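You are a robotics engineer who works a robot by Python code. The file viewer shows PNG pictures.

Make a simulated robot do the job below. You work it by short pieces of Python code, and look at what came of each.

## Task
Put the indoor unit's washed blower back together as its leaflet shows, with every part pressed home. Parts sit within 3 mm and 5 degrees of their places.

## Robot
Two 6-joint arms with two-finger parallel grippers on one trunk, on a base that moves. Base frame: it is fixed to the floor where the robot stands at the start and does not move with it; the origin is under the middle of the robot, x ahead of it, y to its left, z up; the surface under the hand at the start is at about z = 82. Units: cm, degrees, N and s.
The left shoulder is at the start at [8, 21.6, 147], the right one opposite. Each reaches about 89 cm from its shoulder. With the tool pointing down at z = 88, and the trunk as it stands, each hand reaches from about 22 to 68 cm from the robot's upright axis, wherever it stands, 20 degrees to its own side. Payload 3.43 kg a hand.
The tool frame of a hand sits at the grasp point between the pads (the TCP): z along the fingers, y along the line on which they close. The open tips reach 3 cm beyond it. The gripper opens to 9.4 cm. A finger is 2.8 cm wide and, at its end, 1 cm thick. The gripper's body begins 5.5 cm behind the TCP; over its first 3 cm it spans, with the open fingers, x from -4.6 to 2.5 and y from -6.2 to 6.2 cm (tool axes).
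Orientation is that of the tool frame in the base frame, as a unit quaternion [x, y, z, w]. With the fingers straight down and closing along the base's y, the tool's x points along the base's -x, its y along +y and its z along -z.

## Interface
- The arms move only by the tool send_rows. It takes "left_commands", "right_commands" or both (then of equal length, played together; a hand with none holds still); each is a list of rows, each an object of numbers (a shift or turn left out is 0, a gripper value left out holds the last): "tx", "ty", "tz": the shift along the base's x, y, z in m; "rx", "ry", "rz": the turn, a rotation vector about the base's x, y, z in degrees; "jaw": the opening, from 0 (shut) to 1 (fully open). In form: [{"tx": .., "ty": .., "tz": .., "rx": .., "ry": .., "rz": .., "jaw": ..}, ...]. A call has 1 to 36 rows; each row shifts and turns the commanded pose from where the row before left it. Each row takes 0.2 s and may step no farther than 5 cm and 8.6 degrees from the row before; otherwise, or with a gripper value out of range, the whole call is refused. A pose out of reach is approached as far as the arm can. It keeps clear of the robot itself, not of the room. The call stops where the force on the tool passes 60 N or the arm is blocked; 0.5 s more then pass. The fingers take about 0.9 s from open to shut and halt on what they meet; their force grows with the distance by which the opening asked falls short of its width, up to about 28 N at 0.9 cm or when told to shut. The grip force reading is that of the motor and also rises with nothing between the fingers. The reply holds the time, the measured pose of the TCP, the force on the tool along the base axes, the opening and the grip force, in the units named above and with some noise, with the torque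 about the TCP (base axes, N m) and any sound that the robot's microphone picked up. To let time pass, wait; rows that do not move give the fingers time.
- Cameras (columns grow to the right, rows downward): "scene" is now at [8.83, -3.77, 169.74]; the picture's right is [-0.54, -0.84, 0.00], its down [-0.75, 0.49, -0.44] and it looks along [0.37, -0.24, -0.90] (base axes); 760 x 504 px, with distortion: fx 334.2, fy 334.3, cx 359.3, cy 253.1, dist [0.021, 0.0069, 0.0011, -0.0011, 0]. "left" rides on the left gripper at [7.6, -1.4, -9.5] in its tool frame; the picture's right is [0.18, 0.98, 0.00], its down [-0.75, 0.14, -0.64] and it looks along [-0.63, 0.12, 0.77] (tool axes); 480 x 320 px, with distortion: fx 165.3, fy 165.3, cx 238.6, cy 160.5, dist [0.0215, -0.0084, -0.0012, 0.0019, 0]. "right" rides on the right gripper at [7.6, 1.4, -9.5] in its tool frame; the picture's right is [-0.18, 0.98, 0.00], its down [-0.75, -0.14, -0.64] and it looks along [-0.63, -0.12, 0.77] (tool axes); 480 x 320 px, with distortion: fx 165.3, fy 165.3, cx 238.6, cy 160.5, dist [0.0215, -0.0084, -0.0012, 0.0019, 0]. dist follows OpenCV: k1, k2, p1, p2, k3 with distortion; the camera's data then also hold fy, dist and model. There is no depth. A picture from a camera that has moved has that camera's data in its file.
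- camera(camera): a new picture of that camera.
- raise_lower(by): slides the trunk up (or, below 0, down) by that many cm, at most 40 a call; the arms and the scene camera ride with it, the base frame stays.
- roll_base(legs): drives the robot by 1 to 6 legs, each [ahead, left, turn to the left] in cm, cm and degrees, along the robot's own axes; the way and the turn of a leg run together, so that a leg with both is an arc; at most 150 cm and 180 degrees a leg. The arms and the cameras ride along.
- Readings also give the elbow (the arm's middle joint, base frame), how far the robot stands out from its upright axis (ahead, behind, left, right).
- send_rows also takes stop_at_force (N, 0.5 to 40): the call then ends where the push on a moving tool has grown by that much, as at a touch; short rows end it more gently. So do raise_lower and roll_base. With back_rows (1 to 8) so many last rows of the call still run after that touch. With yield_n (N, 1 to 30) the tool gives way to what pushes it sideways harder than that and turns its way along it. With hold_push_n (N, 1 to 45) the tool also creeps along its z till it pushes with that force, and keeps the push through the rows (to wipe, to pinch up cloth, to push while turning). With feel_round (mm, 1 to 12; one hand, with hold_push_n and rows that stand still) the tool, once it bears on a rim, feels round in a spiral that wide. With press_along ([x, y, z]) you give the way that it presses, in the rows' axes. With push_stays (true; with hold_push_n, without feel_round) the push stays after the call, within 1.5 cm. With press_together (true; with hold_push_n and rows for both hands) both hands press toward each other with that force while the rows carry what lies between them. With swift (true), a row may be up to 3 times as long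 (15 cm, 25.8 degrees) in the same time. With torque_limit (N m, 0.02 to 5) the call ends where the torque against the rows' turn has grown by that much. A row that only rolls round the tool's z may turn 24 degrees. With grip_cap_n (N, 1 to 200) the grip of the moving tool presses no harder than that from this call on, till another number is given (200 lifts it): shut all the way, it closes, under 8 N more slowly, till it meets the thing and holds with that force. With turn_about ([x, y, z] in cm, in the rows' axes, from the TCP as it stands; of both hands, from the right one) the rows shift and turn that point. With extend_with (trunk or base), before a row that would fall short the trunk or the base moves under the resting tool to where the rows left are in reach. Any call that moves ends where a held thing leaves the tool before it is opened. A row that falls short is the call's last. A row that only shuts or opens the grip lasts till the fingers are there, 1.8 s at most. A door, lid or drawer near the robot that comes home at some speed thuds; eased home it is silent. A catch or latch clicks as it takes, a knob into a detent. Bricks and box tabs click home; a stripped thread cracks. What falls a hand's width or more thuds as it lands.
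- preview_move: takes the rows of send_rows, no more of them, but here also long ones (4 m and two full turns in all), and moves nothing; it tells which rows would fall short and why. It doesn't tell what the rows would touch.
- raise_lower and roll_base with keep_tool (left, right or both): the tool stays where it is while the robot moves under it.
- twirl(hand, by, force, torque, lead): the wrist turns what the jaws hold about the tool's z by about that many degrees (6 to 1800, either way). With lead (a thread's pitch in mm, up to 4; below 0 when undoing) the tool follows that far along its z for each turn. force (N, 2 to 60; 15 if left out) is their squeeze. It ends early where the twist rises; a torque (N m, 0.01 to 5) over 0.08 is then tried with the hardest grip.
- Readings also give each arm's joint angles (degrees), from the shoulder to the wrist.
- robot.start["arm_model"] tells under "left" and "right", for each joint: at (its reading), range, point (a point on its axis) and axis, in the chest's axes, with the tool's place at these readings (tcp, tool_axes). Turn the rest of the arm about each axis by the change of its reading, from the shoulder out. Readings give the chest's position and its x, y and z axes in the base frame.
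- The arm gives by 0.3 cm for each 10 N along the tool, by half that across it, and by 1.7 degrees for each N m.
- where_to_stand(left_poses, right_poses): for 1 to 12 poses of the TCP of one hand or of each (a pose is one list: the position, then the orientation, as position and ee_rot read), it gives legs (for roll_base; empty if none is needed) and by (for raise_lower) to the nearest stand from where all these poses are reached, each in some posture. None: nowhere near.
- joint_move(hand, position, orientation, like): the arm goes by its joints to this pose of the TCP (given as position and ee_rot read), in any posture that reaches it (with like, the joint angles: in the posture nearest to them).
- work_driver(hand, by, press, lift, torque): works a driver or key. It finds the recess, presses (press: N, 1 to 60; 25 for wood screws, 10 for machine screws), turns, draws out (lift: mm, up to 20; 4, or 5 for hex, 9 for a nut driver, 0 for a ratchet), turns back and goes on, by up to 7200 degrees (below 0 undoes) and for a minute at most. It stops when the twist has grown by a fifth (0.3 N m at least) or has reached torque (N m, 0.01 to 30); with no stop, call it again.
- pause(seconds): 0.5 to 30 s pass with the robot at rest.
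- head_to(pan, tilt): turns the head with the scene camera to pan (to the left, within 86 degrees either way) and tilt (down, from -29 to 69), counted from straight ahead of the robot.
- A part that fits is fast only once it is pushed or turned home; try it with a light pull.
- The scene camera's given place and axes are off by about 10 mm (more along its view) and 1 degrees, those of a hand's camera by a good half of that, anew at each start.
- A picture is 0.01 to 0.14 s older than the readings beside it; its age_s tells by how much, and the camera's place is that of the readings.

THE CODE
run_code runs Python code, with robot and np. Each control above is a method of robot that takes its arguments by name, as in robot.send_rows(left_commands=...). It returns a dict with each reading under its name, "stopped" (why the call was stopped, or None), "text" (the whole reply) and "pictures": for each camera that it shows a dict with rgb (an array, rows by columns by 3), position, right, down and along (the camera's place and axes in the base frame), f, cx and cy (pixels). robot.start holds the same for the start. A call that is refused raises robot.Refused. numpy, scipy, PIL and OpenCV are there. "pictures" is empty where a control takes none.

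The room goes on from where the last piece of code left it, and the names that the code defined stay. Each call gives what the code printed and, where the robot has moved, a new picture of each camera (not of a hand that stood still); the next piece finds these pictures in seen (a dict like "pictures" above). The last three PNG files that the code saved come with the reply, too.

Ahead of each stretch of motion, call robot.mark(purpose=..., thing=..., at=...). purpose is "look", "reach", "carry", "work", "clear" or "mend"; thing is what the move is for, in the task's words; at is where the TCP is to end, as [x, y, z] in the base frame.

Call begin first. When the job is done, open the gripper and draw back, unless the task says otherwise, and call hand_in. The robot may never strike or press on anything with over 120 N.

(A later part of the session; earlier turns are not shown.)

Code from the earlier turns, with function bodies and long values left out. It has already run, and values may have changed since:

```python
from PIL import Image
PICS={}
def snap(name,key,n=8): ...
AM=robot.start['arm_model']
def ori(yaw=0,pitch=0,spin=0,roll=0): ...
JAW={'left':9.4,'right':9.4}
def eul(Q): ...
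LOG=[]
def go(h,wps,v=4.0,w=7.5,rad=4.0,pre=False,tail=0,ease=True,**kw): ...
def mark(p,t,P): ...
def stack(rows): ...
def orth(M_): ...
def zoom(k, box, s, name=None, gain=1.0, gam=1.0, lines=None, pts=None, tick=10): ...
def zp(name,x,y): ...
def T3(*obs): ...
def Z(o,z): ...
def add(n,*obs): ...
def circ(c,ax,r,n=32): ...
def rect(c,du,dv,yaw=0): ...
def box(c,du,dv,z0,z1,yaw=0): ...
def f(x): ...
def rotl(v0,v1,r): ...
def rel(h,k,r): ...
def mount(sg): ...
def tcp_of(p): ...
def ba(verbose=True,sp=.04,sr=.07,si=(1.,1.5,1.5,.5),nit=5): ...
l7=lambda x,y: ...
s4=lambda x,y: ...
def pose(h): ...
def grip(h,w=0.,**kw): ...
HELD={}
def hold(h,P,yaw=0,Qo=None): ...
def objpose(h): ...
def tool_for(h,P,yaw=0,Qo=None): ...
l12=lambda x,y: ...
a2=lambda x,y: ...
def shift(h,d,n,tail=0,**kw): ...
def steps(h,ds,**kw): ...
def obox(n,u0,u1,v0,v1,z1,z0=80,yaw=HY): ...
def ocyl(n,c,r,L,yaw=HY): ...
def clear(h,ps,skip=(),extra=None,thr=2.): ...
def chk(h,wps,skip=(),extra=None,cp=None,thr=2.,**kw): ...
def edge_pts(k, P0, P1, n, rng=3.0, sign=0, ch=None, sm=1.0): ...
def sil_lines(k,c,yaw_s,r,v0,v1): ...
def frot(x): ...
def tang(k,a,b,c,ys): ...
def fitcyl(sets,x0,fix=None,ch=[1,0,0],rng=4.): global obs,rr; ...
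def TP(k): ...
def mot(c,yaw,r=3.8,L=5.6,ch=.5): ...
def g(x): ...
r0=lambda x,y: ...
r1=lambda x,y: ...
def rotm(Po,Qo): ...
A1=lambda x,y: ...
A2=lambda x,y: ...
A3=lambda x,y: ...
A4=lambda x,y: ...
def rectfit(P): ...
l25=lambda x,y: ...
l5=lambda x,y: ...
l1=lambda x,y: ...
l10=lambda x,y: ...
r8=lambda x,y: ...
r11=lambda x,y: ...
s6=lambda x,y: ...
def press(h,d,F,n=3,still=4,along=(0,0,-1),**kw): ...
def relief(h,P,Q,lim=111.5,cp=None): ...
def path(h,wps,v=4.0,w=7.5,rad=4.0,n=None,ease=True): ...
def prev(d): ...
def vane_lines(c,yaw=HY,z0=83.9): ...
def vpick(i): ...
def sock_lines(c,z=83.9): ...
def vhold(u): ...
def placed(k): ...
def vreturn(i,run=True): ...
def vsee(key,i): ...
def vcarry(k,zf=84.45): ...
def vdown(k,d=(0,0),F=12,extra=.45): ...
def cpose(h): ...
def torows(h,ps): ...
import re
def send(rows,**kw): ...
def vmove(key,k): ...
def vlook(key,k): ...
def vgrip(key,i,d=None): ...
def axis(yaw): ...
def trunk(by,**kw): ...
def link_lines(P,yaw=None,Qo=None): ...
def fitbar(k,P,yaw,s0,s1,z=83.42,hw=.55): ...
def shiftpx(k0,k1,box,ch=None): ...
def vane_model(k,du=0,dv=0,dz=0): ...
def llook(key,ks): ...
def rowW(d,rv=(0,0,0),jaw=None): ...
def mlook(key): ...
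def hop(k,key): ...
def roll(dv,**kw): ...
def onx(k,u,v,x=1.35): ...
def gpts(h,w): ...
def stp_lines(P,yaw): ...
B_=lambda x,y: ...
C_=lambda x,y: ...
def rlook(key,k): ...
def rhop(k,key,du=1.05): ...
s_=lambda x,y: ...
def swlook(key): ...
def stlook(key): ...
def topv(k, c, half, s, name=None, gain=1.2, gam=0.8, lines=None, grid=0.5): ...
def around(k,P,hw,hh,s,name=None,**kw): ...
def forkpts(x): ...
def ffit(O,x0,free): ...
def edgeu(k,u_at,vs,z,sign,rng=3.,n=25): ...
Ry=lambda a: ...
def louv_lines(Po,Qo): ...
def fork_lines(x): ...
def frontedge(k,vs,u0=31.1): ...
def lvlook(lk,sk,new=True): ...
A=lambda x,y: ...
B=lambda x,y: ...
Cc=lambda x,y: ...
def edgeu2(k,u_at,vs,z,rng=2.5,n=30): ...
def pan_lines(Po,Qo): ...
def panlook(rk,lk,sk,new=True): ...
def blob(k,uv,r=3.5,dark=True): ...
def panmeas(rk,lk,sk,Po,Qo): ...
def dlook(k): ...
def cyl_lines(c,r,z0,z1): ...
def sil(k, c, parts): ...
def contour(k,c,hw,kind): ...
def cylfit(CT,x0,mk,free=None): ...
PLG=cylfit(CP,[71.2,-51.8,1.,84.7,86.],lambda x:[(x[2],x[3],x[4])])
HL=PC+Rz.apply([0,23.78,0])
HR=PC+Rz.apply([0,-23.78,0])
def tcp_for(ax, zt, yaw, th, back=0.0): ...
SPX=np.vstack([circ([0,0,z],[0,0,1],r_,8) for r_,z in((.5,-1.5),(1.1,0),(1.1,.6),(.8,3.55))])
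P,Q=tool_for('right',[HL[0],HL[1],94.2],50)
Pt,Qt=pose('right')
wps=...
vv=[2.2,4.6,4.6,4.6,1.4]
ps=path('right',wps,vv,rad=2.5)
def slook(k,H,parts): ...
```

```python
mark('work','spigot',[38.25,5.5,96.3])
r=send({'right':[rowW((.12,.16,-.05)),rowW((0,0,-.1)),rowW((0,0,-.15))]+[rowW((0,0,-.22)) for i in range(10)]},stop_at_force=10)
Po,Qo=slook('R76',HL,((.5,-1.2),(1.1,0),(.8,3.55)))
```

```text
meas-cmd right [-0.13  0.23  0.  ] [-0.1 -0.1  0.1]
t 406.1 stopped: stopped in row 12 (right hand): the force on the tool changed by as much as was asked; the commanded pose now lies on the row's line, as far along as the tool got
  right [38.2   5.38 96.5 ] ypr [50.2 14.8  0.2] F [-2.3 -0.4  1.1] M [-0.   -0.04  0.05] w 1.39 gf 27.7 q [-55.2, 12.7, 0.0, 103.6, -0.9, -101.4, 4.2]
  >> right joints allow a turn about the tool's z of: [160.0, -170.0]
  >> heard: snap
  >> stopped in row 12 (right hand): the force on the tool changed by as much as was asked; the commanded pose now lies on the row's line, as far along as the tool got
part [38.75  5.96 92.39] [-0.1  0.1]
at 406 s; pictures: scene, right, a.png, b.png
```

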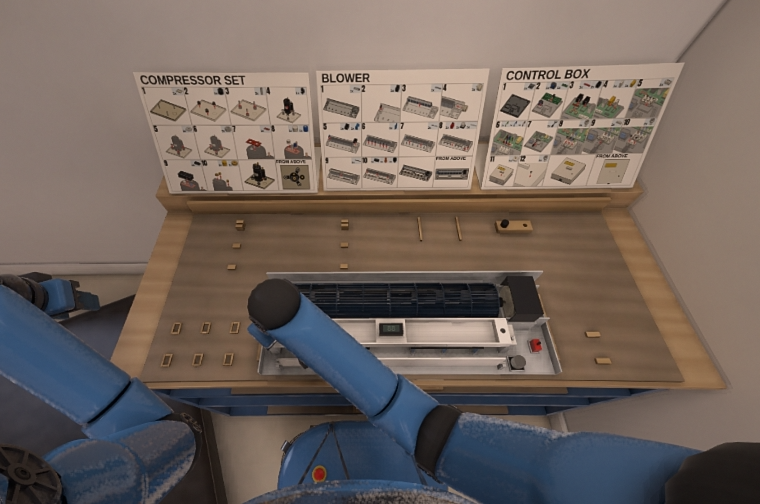

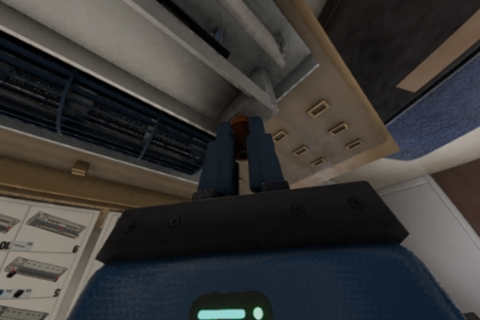

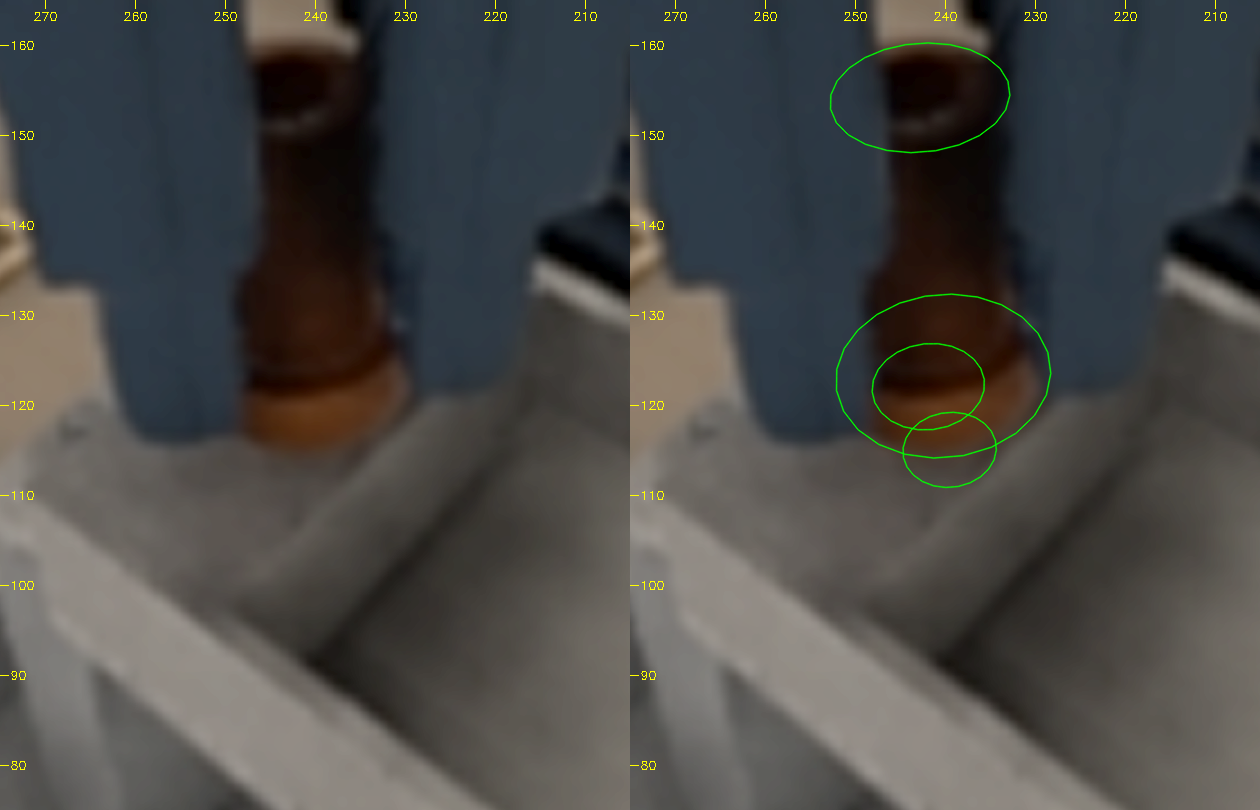

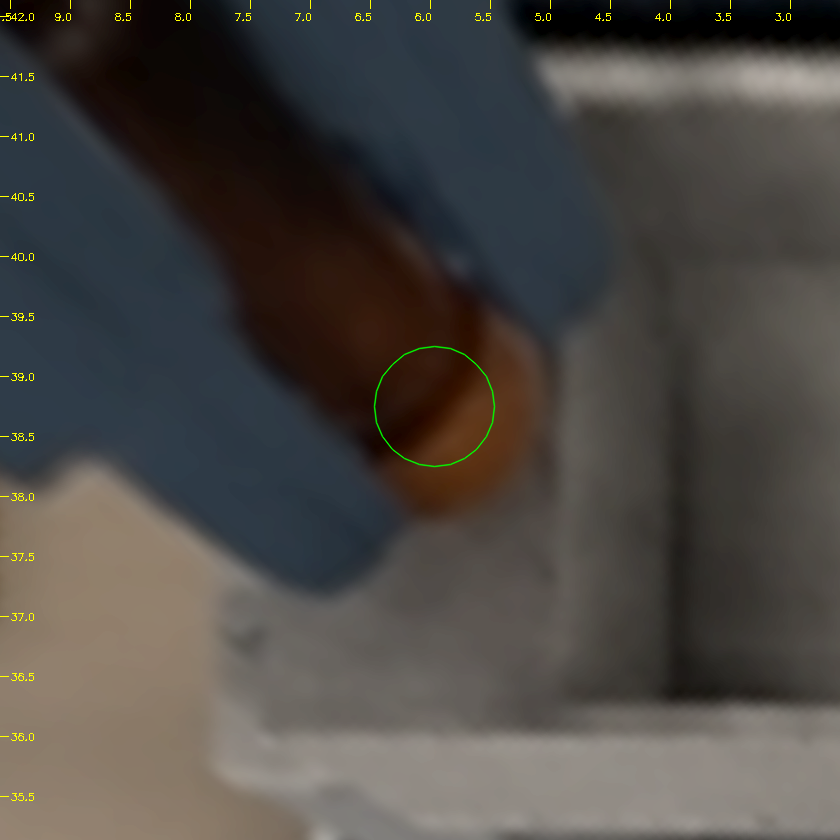

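```python
obox('spigot',37.85,39.45,5.2,6.8,95.95,92)
Pg,Qg=tcp_for(PLG,85.33,-18,15,.3); print(Pg)
Pt,Qt=pose('right')
wps=[(Pt+[0,0,4.8],Qt,3.0),([52,-20,100.3],ori(15,15),3.3),([67,-47,97.5],Qg,3.4),(Pg+[0,0,2.6],Qg,3.4)]
vv=[2.,4.6,4.6,2.8]
JAW['right']=3.0; chk('right',wps,v=vv,rad=2,thr=2.5); JAW['right']=0
mark('clear','spigot',Pt+[0,0,4.8])
r=send({'right':[{'jaw':3.0/9.4}]})
if 'pop' not in r['text']:
    mark('reach','plug',Pg+[0,0,2.6])
    r=go('right',wps,v=vv,rad=2,tail=1)
    snap('right','R77',16); snap('scene','S53',16)
    x=cylfit({'R77':contour('R77',[PLG[0],PLG[1],85.5],18,'k')},PLG,lambda x:[(x[2],x[3],x[4])],[0,1])
    zoom('R77',(190,60,300,170),8,'a.png',gain=1.5,gam=.8,lines=cyl_lines(x,*x[2:5]))
```

```text
[ 70.60981091 -51.98781942  88.30542319]
right 20 rows; short: [] end q [ 17.3  39.6   0.   50.1  -0.  -74.7   0.2] clear {'pan': (1.55, 0, 'finger'), 'spigot': (0.32, 0, 'finger'), 'plug': (1.54, 19, 'finger')}
  meas-cmd right [-0.01  0.16 -0.15] [ 0.  -0.   0.1]
t 406.8 stopped: None
  right [38.32  5.3  96.35] ypr [50.1 14.9  0.3] F [0.3 1.1 0.9] M [-0.04 -0.03  0.04] w 3.02 gf 0.1 q [-55.0, 12.6, 0.0, 103.7, -0.9, -101.3, 4.1]
  >> right joints allow a turn about the tool's z of: [160.0, -170.0]
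  meas-cmd right [ 0.05 -0.1  -0.14] [ 0.3 -0.2  0.1]
t 411.3 stopped: None
  right [ 70.66 -52.09  90.77] ypr [-18.   15.1   0.3] F [0.  0.  0.3] M [ 0.01  0.04 -0.01] w 3.29 gf 0.1 q [17.4, 39.2, 0.0, 50.7, 0.3, -74.8, 0.0]
  >> right joints allow a turn about the tool's z of: [170.0, -170.0]
[ 71.1  -52.25   0.97  84.73  86.22] med res 0.43
at 411 s; pictures: scene, right, a.png
```

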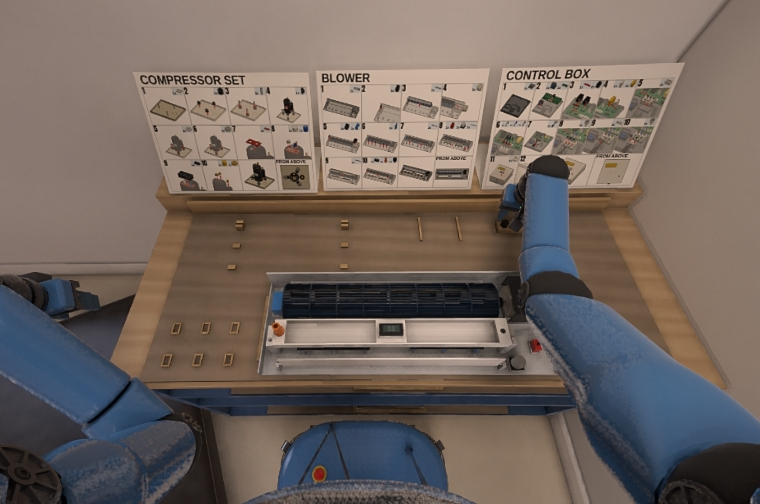

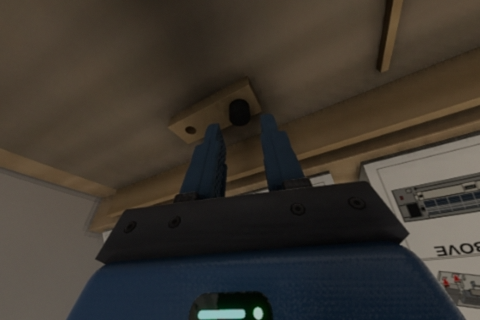

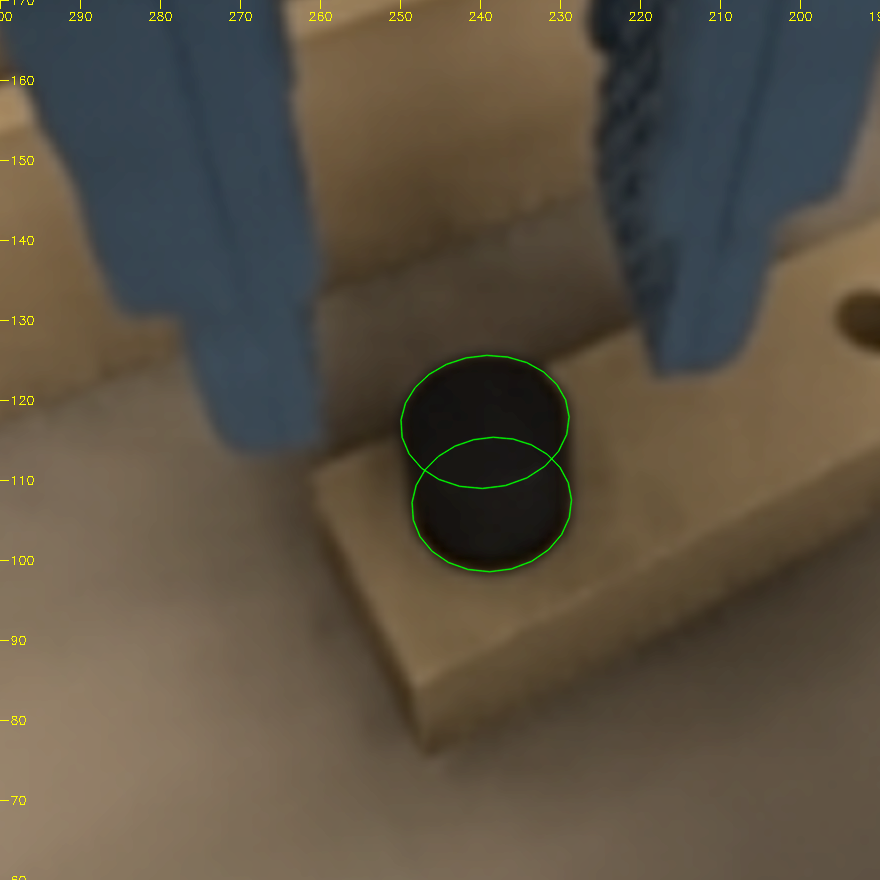

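```python
mark('reach','plug',[70.66,-52.09,88.32])
r=send({'right':[rowW((0,0,-.6)),rowW((0,0,-.8)),rowW((0,0,-.7)),rowW((0,0,-.33)),rowW((0,0,0))]},stop_at_force=6)
if not r['stopped']:
    r=grip('right',0)
    snap('right','R78',16)
    zoom('R78',(205,85,280,165),11,'a.png',gain=2.2,gam=.8,lines=cyl_lines(x,*x[2:5]))
    print(tcp_of(PICS['R78'])[0],eul(tcp_of(PICS['R78'])[1]))
```

```text
meas-cmd right [ 0.11  0.11 -0.22] [ 0.2 -0.2  0.2]
t 412.6 stopped: None
  right [ 70.72 -51.88  88.25] ypr [-17.8  15.1   0.3] F [0.4 1.1 0.2] M [0.06 0.03 0.  ] w 3.29 gf 0.0 q [17.3, 40.1, 0.0, 44.8, 0.3, -69.7, 0.0]
  >> right joints allow a turn about the tool's z of: [170.0, -170.0]
  meas-cmd right [ 0.09  0.11 -0.26] [ 0.2 -0.1  0.2]
t 413.4 stopped: None
  right [ 70.7  -51.88  88.21] ypr [-17.8  15.1   0.3] F [-0.7  0.7  0.2] M [ 0.02  0.   -0.03] w 1.85 gf 28.0 q [17.3, 40.1, 0.0, 44.7, 0.2, -69.6, 0.0]
  >> right joints allow a turn about the tool's z of: [170.0, -170.0]
[ 70.70029964 -51.87927321  88.21048244] [-17.8  15.1   0.3]
at 413 s; pictures: scene, right, a.png
```

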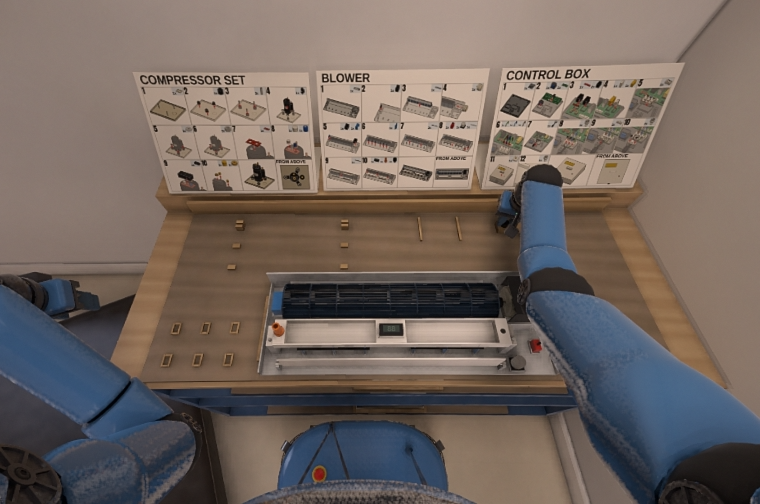

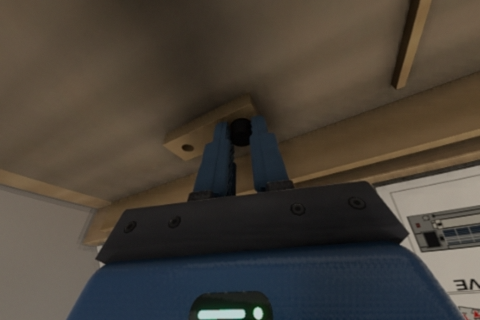

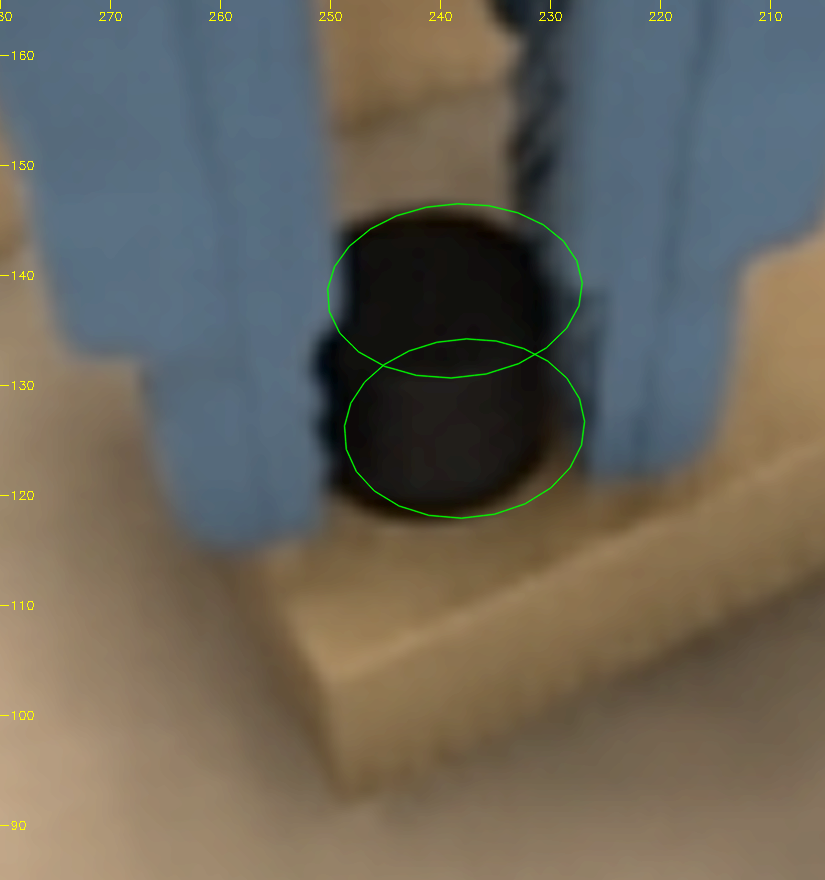

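```python
hold('right',[71.14,-52.01,84.73],-17.8)
PLX=np.vstack([circ([0,0,z],[0,0,1],r_,8) for r_,z in((.5,-1.4),(1.,0),(1.,1.5))])
P,Q=tool_for('right',[HR[0]+.05,HR[1],94.1],-17.8); print(P,eul(Q))
Pt,Qt=pose('right')
wps=[(Pt+[0,0,5.5],Qt),([60,-48.5,99.8],Q),(P+[.6,-.2,2.2],Q),(P,Q)]
vv=[2.2,4.4,4.2,1.3]
chk('right',wps,extra=PLX,v=vv,rad=2.5,thr=2.5,skip=('plug','block'))
ps=path('right',wps,vv,rad=2.5); print([eul(x[1])[1] for x in ps])
go('right',wps+[(P-[0,0,2],Q)],v=vv+[1],rad=2.5,pre=True); print(AM['right']['range'])
```

```text
[ 37.69630015 -41.34651823  97.58048244] [-17.8  15.1   0.3]
right 14 rows; short: [] end q [  17.5  -15.7    0.   136.7    0.3 -105.9   -0.1] clear {'table': (0.66, 0, 'held'), 'cover': (1.91, 9, 'held'), 'motor': (2.26, 9, 'held'), 'rotor': (1.98, 10, 'held'), 'pan': (0.55, 13, 'held'), 'pegR': (2.21, 13, 'held')}
[np.float64(15.1), np.float64(15.1), np.float64(15.1), np.float64(15.1), np.float64(15.1), np.float64(15.1), np.float64(15.1), np.float64(15.1), np.float64(15.1), np.float64(15.1), np.float64(15.1), np.float64(15.1), np.float64(15.1), np.float64(15.1)]
16 every row is in reach
[[-107.0, 107.0], [-66.0, 124.0], [0.0, 0.0], [2.0, 147.0], [-164.0, 164.0], [-115.0, 115.0], [-172.0, 172.0]]
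at 413 s; pictures: scene
```

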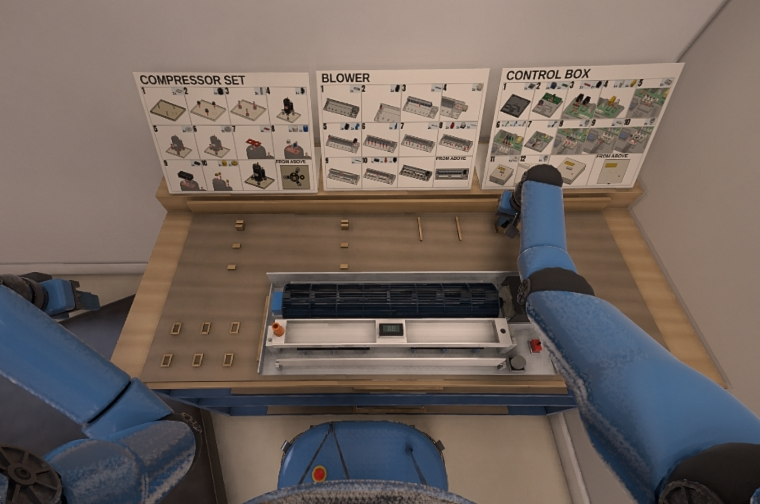

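```python
mark('carry','plug',P)
r=go('right',wps,v=vv,rad=2.5,tail=2)
HRr=HR+[0,0,.1]
Po,Qo=slook('R79',HRr,((.5,-1.2),(.97,0),(.97,1.49)))
```

```text
meas-cmd right [-0.25  0.    0.2 ] [-0. -0. -0.]
t 416.7 stopped: None
  right [ 37.45 -41.34  97.78] ypr [-17.9  15.1   0.2] F [ 0.9 -0.1  0.6] M [ 0.01 -0.01 -0.04] w 1.85 gf 28.4 q [17.3, -16.0, 0.0, 137.2, 0.2, -106.0, 0.2]
  >> right joints allow a turn about the tool's z of: [170.0, -170.0]
part [ 37.89 -41.48  94.3 ] [-0.  0.]
at 417 s; pictures: scene, right, a.png, b.png
```

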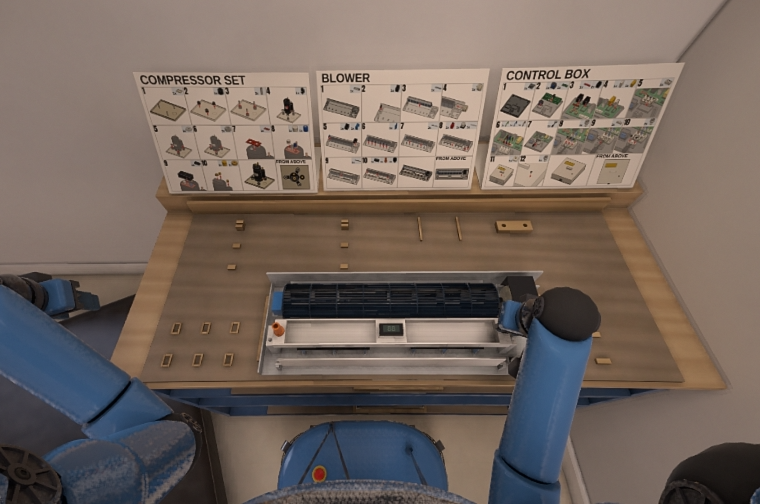

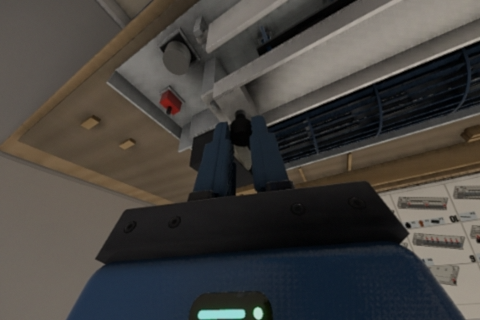

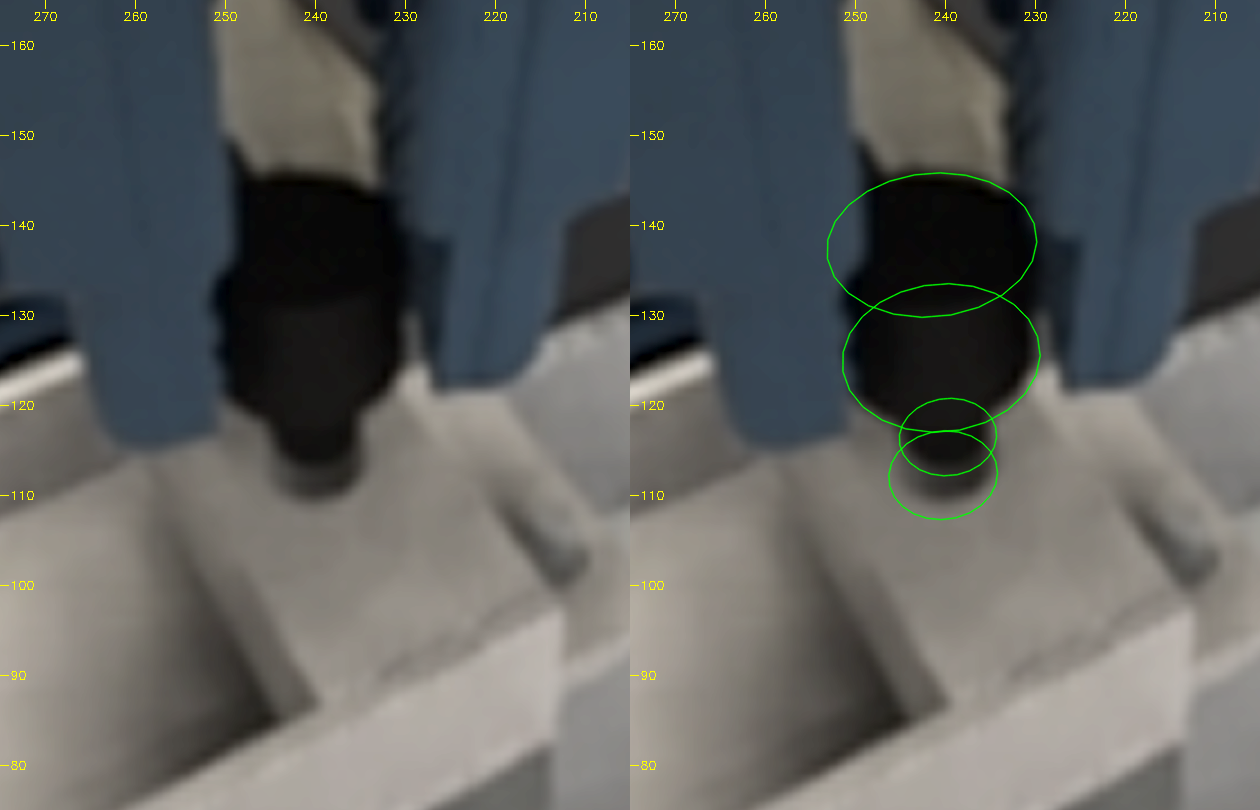

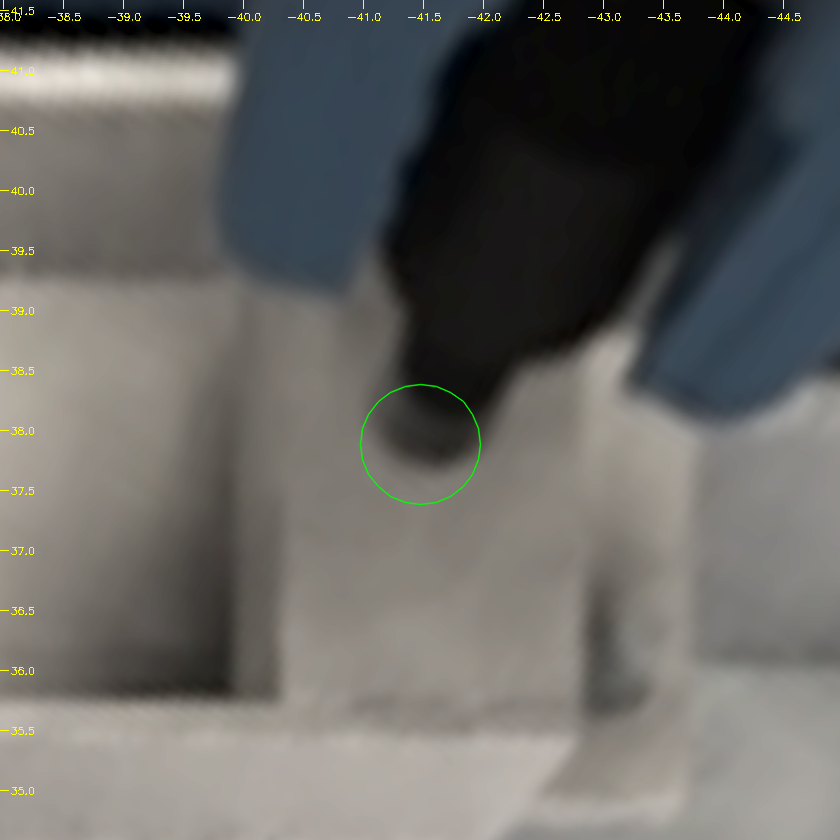

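```python
mark('work','plug',[37.75,-41.43,95.8])
r=send({'right':[rowW((.18,-.06,-.2)),rowW((.1,-.03,-.2)),rowW((0,0,-.15)),rowW((0,0,-.18))]+[rowW((0,0,-.22)) for i in range(9)]},stop_at_force=10)
Po,Qo=slook('R80',HRr,((.5,-1.2),(.97,0),(.97,1.49)))
```

```text
meas-cmd right [-0.05  0.21  0.  ] [ 0.1 -0.  -0. ]
t 418.5 stopped: stopped in row 6 (right hand): the force on the tool changed by as much as was asked; the commanded pose now lies on the row's line, as far along as the tool got
  right [ 37.93 -41.22  97.06] ypr [-17.9  15.1   0.3] F [1.3 0.5 2.9] M [ 0.03 -0.03 -0.02] w 1.85 gf 28.1 q [17.3, -15.6, 0.0, 135.7, 0.4, -104.9, 0.2]
  >> right joints allow a turn about the tool's z of: [170.0, -170.0]
  >> stopped in row 6 (right hand): the force on the tool changed by as much as was asked; the commanded pose now lies on the row's line, as far along as the tool got
part [ 38.37 -41.35  93.58] [-0.  -0.1]
at 418 s; pictures: scene, right, a.png, b.png
```

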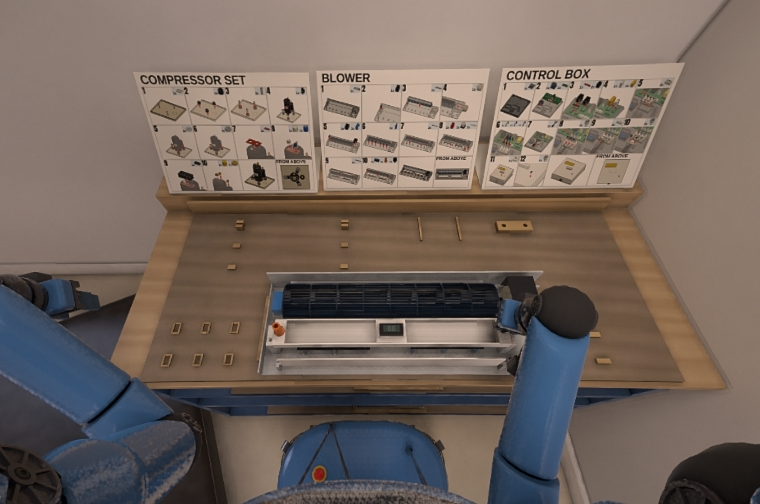

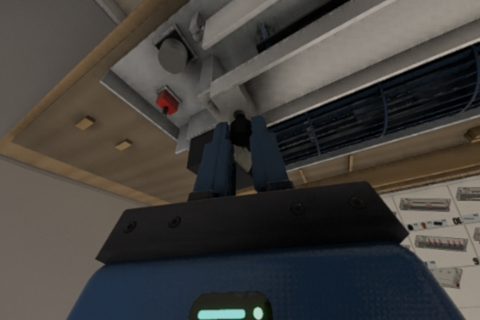

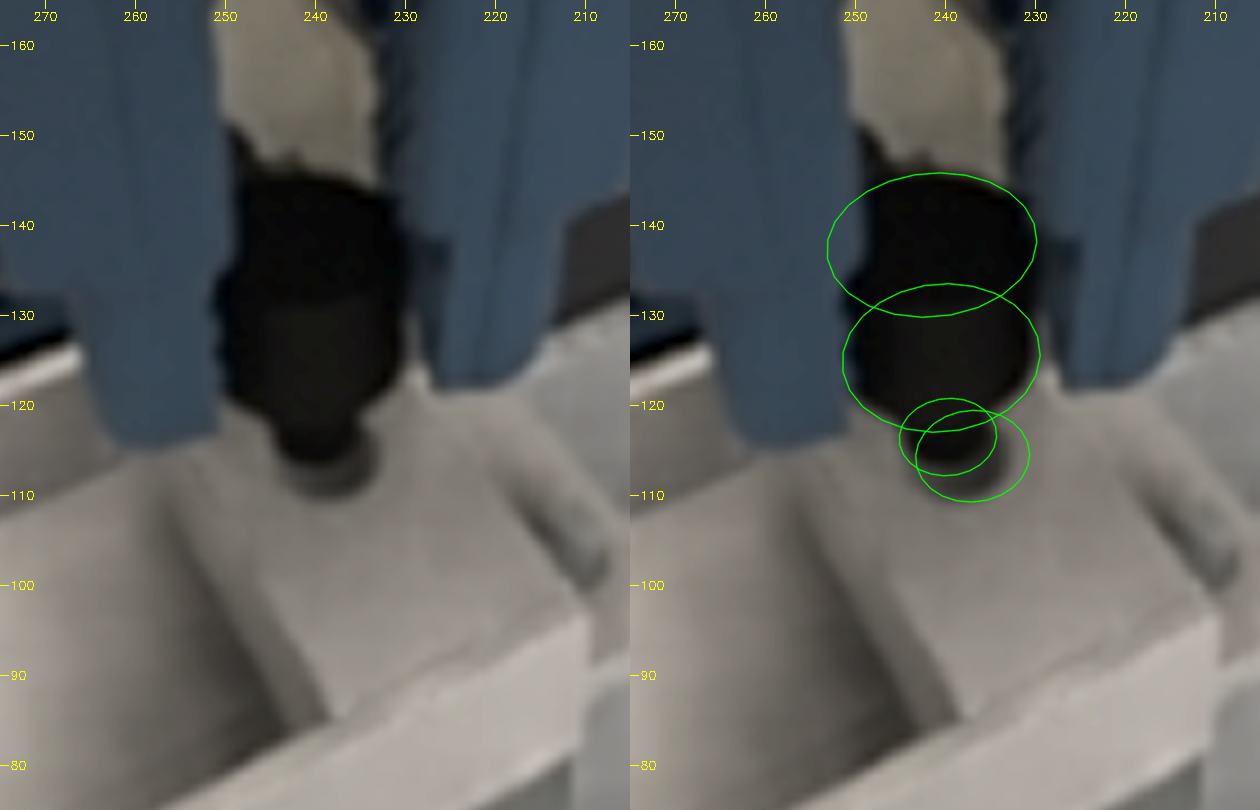

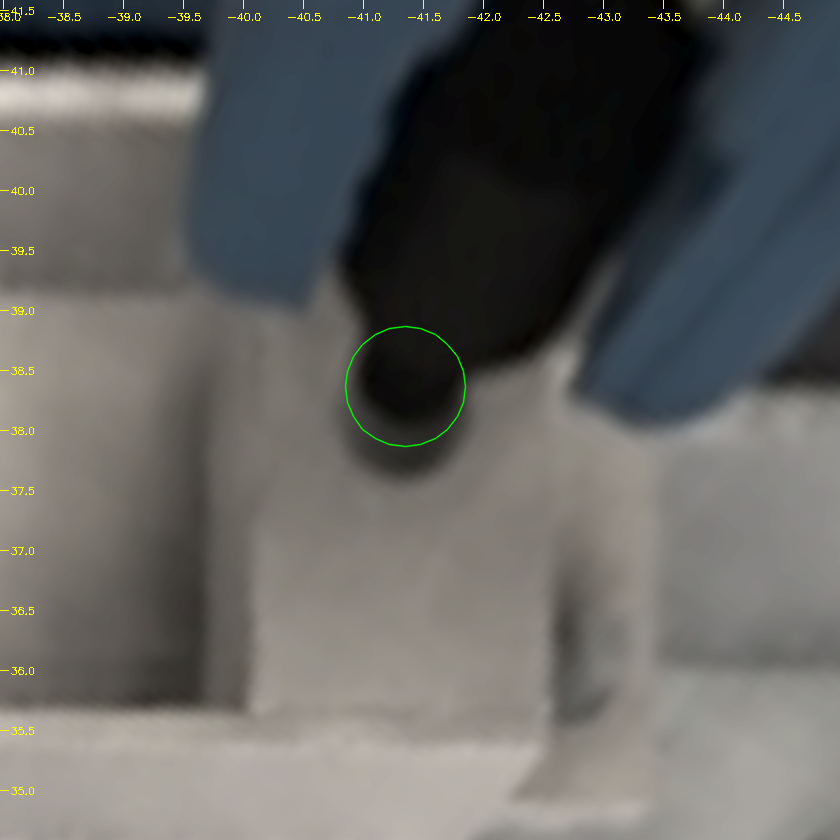

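```python
mark('mend','plug',[37.66,-41.22,95.8])
r=send({'right':[rowW((-.08,0,.18)),rowW((-.19,0,0)),rowW((0,0,-.1)),rowW((0,0,-.15))]+[rowW((0,0,-.22)) for i in range(9)]},stop_at_force=10)
Po,Qo=slook('R81',HRr,((.5,-1.2),(.97,0),(.97,1.49)))
```

```text
meas-cmd right [-0.11  0.15  0.  ] [ 0.2 -0.2  0.1]
t 421.0 stopped: stopped in row 10 (right hand): the force on the tool changed by as much as was asked; the commanded pose now lies on the row's line, as far along as the tool got
  right [ 37.6  -41.29  96.13] ypr [-17.8  15.2   0.5] F [ 1.   2.  -1.8] M [0.09 0.04 0.06] w 1.85 gf 28.5 q [17.7, -16.9, 0.0, 135.0, 0.7, -102.8, -0.2]
  >> right joints allow a turn about the tool's z of: [170.0, -170.0]
  >> stopped in row 10 (right hand): the force on the tool changed by as much as was asked; the commanded pose now lies on the row's line, as far along as the tool got
part [ 38.05 -41.41  92.65] [-0.2 -0.2]
at 421 s; pictures: scene, right, a.png, b.png
```

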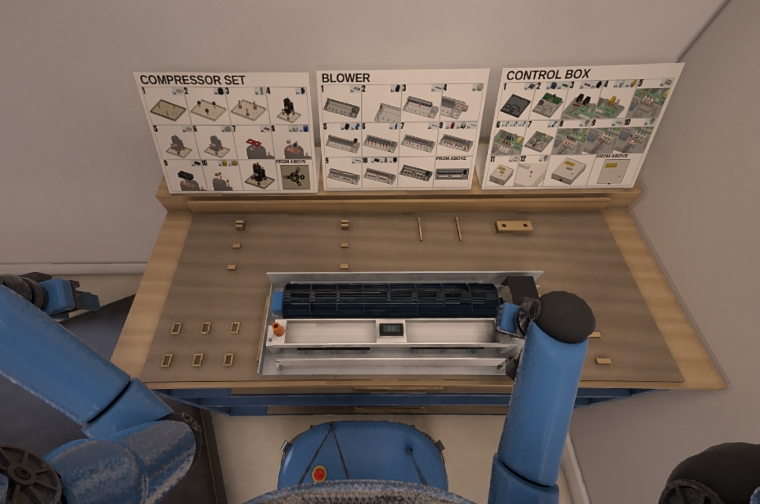

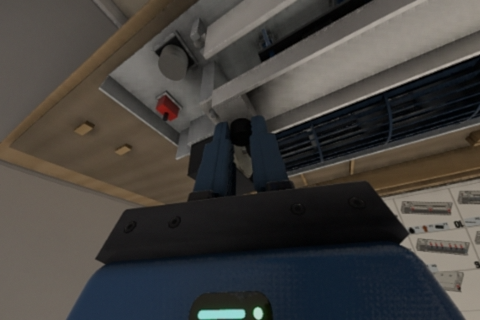

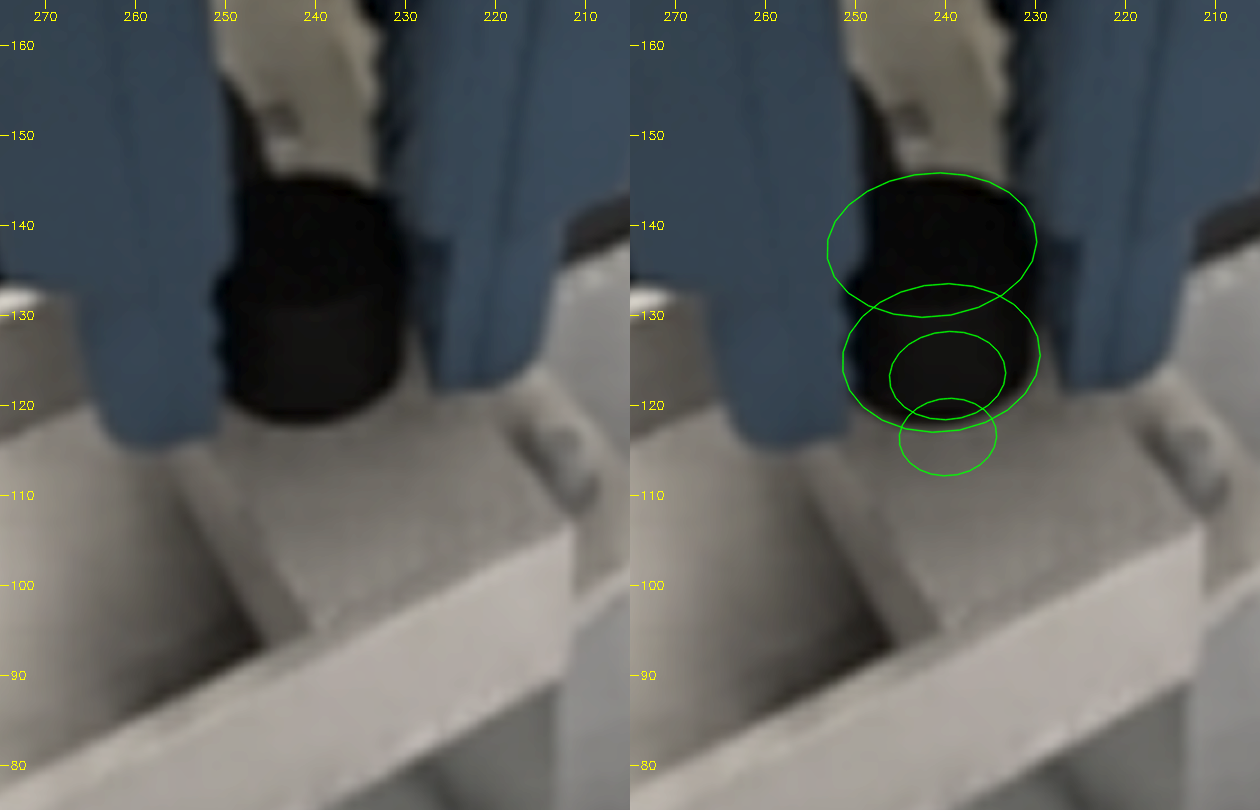

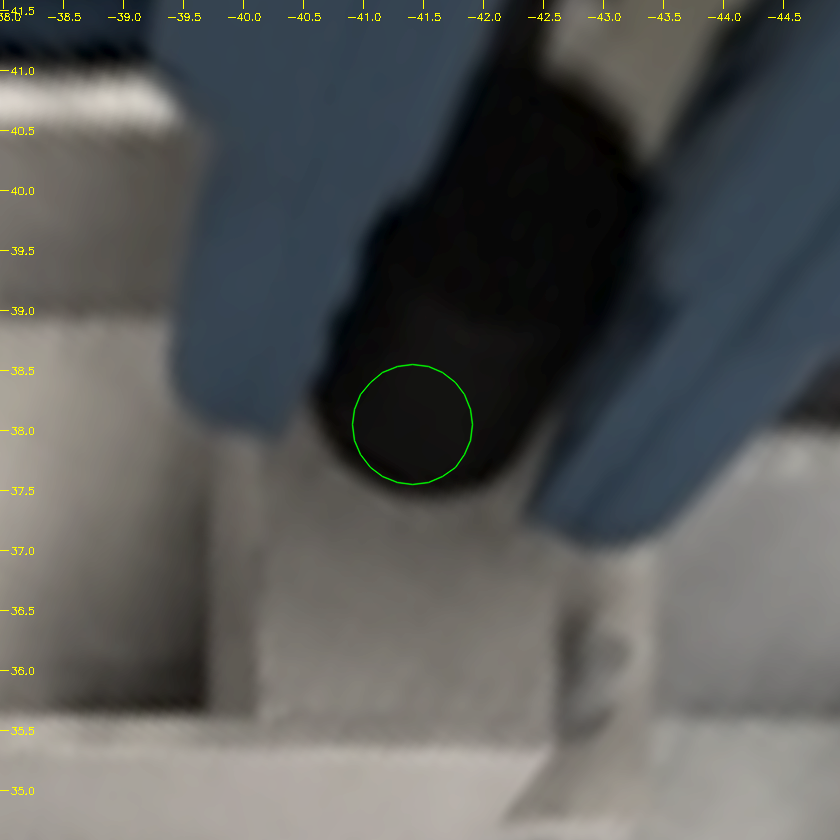

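```python
mark('work','plug',[37.62,-41.27,95.8])
r=send({'right':[rowW((.02,.04,-.18))]+[rowW((0,0,-.17)) for i in range(6)]},stop_at_force=15)
Po,Qo=slook('R82',HRr,((.5,-1.2),(.97,0),(.97,1.49)))
```

```text
meas-cmd right [-0.05  0.19  0.  ] [ 0.  -0.2  0.1]
t 422.9 stopped: stopped in row 7 (right hand): the force on the tool changed by as much as was asked; the commanded pose now lies on the row's line, as far along as the tool got
  right [ 37.67 -41.21  96.04] ypr [-17.8  15.2   0.3] F [-0.2  3.   0.2] M [0.17 0.   0.01] w 1.85 gf 28.1 q [17.6, -17.0, 0.0, 134.5, 0.5, -102.2, -0.2]
  >> right joints allow a turn about the tool's z of: [170.0, -170.0]
  >> heard: snap
  >> stopped in row 7 (right hand): the force on the tool changed by as much as was asked; the commanded pose now lies on the row's line, as far along as the tool got
part [ 38.12 -41.34  92.56] [-0.2 -0. ]
at 423 s; pictures: scene, right, a.png, b.png
```

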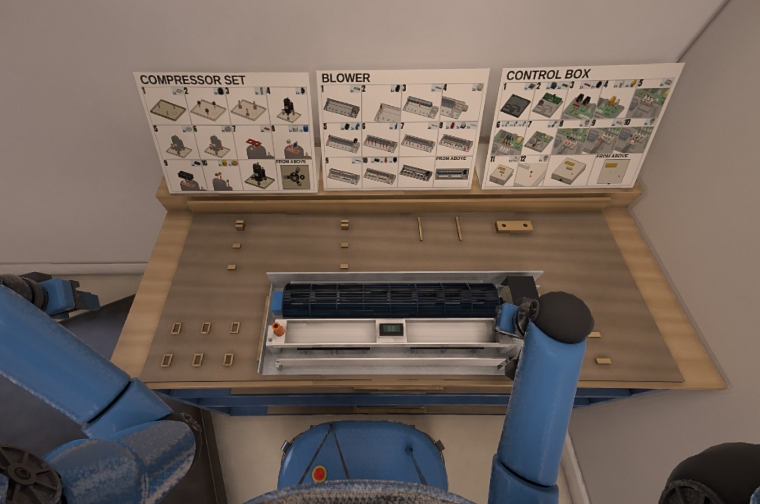

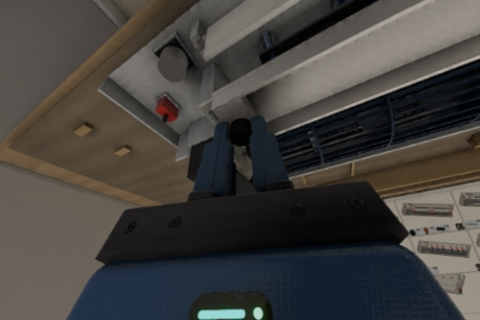

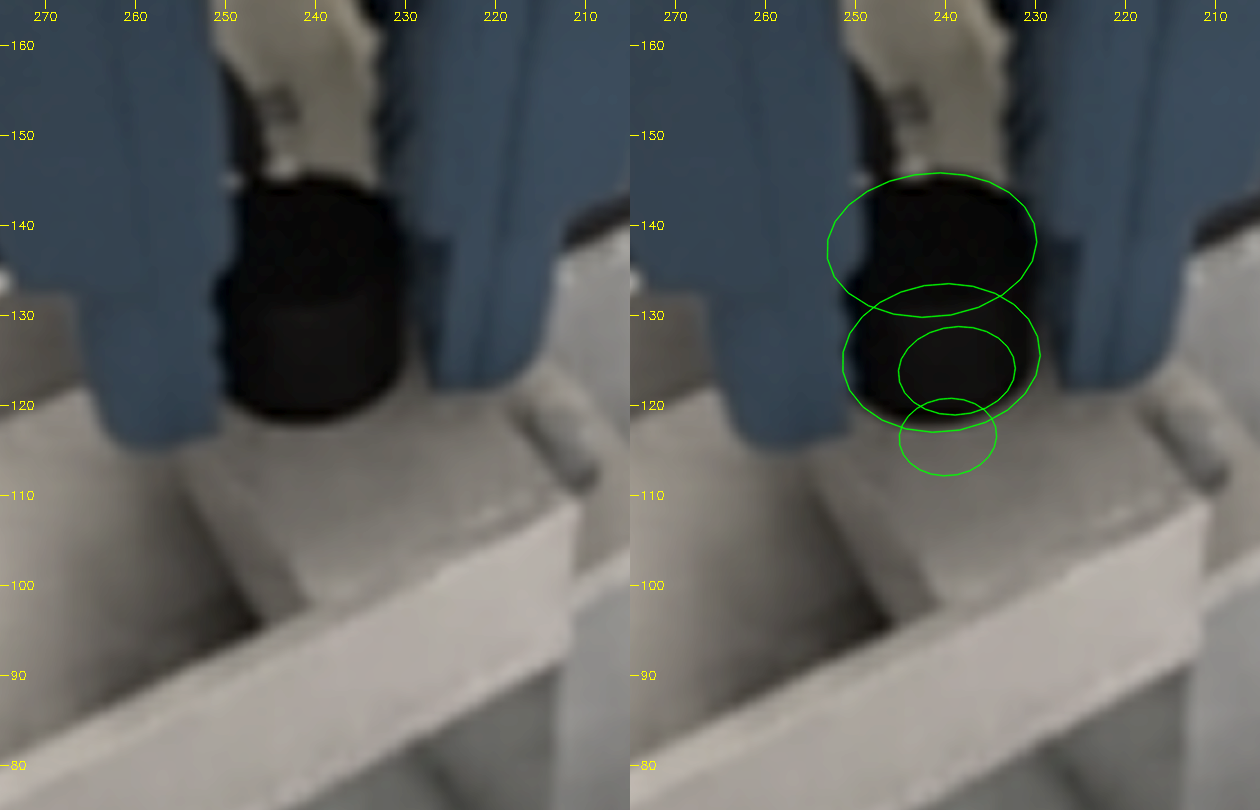

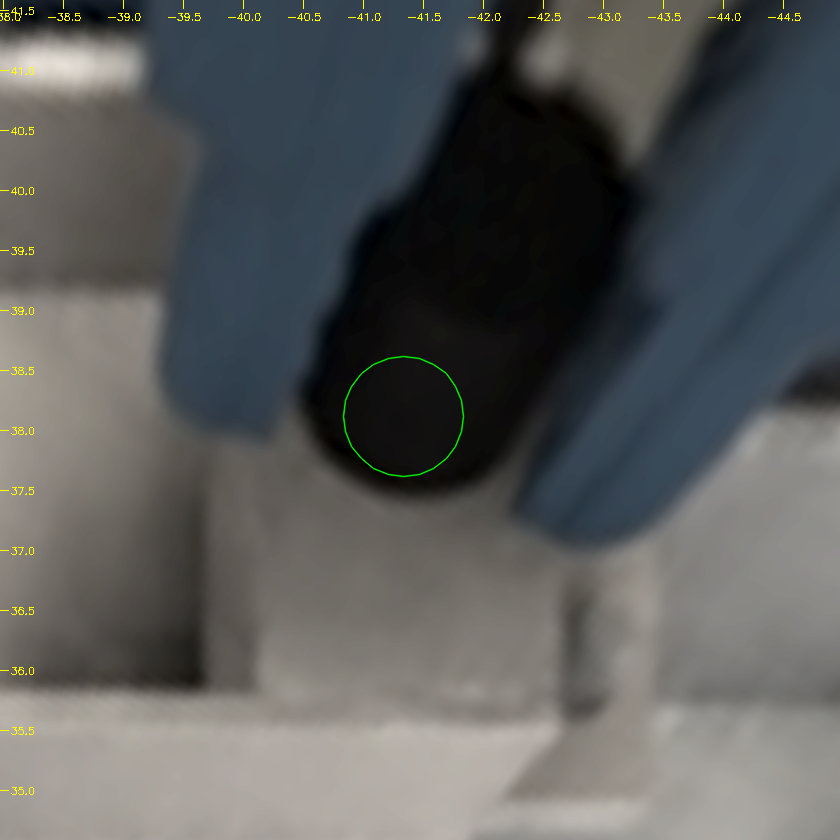

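```python
obox('plug',37.1,39.1,-42.45,-40.45,93.9,92)
Pt,Qt=pose('right')
wps=[(Pt+[-.3,0,5.],Qt,3.4),([40,-64,106],ori(-40,20),5.)]
JAW['right']=3.4; chk('right',wps,v=[2,4.2],rad=2.5,thr=2.5); JAW['right']=0
mark('clear','plug',[40,-64,106])
r=send({'right':[rowW((0,.08,0)),{'jaw':3.4/9.4}]})
if 'pop' not in r['text']:
    r=go('right',wps,v=[2,4.2],rad=2.5)
    snap('scene','S54',32); snap('right','R83',16)
    zoom('S54',(250,260,570,385),4.2,'a.png',gain=1.3,tick=20)
    zoom('R83',(0,0,480,220),2.7,'b.png',gain=1.4,tick=40)
for l in LOG:
    m=re.search(r'heard: (.*)',l['text'])
    if m: print(re.search(r'time: ([\d.]+)',l['text']).group(1),m.group(1),end=' | ')
```

```text
right 9 rows; short: [] end q [  47.8   10.1    0.   124.8    3.1 -112.8   -6.7] clear {'pegR': (1.96, 0, 'finger'), 'pan': (1.06, 0, 'finger'), 'plug': (0.43, 0, 'finger')}
  meas-cmd right [-0.05  0.08 -0.02] [-0.  -0.2  0.1]
t 423.8 stopped: None
  right [ 37.68 -41.24  96.02] ypr [-17.8  15.2   0.3] F [ 0.2 -0.4  0.4] M [ 0.02  0.   -0.01] w 3.41 gf 0.0 q [17.5, -17.1, 0.0, 134.5, 0.4, -102.1, -0.1]
  >> right joints allow a turn about the tool's z of: [170.0, -170.0]
  meas-cmd right [-0.17  0.11 -0.12] [ 0.1 -0.1 -0. ]
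t 426.7 stopped: None
  right [ 39.83 -63.89 105.88] ypr [-40.   22.2  -0.1] F [0.3 0.3 0.1] M [-0.02  0.02 -0.01] w 5.01 gf 0.1 q [47.9, 9.8, 0.0, 125.2, 3.4, -112.8, -6.4]
  >> right joints allow a turn about the tool's z of: [170.0, -160.0]
113.4 snap | 128.0 snap | 141.9 snap | 152.6 snap | 163.3 snap | 174.7 snap | 187.8 snap | 203.1 snap | 232.9 pop, pop, pop | 238.4 snap | 241.6 snap | 246.9 pop | 253.4 snap | 255.0 pop | 264.7 snap | 268.3 snap | 292.1 pop | 296.4 pop, pop | 297.4 snap | 305.0 snap | 308.3 pop | 309.3 snap | 314.0 snap | 326.8 snap | 336.8 snap | 357.2 snap | 375.4 snap | 388.8 snap | 406.1 snap | 422.9 snap |
at 427 s; pictures: scene, right, a.png, b.png
```

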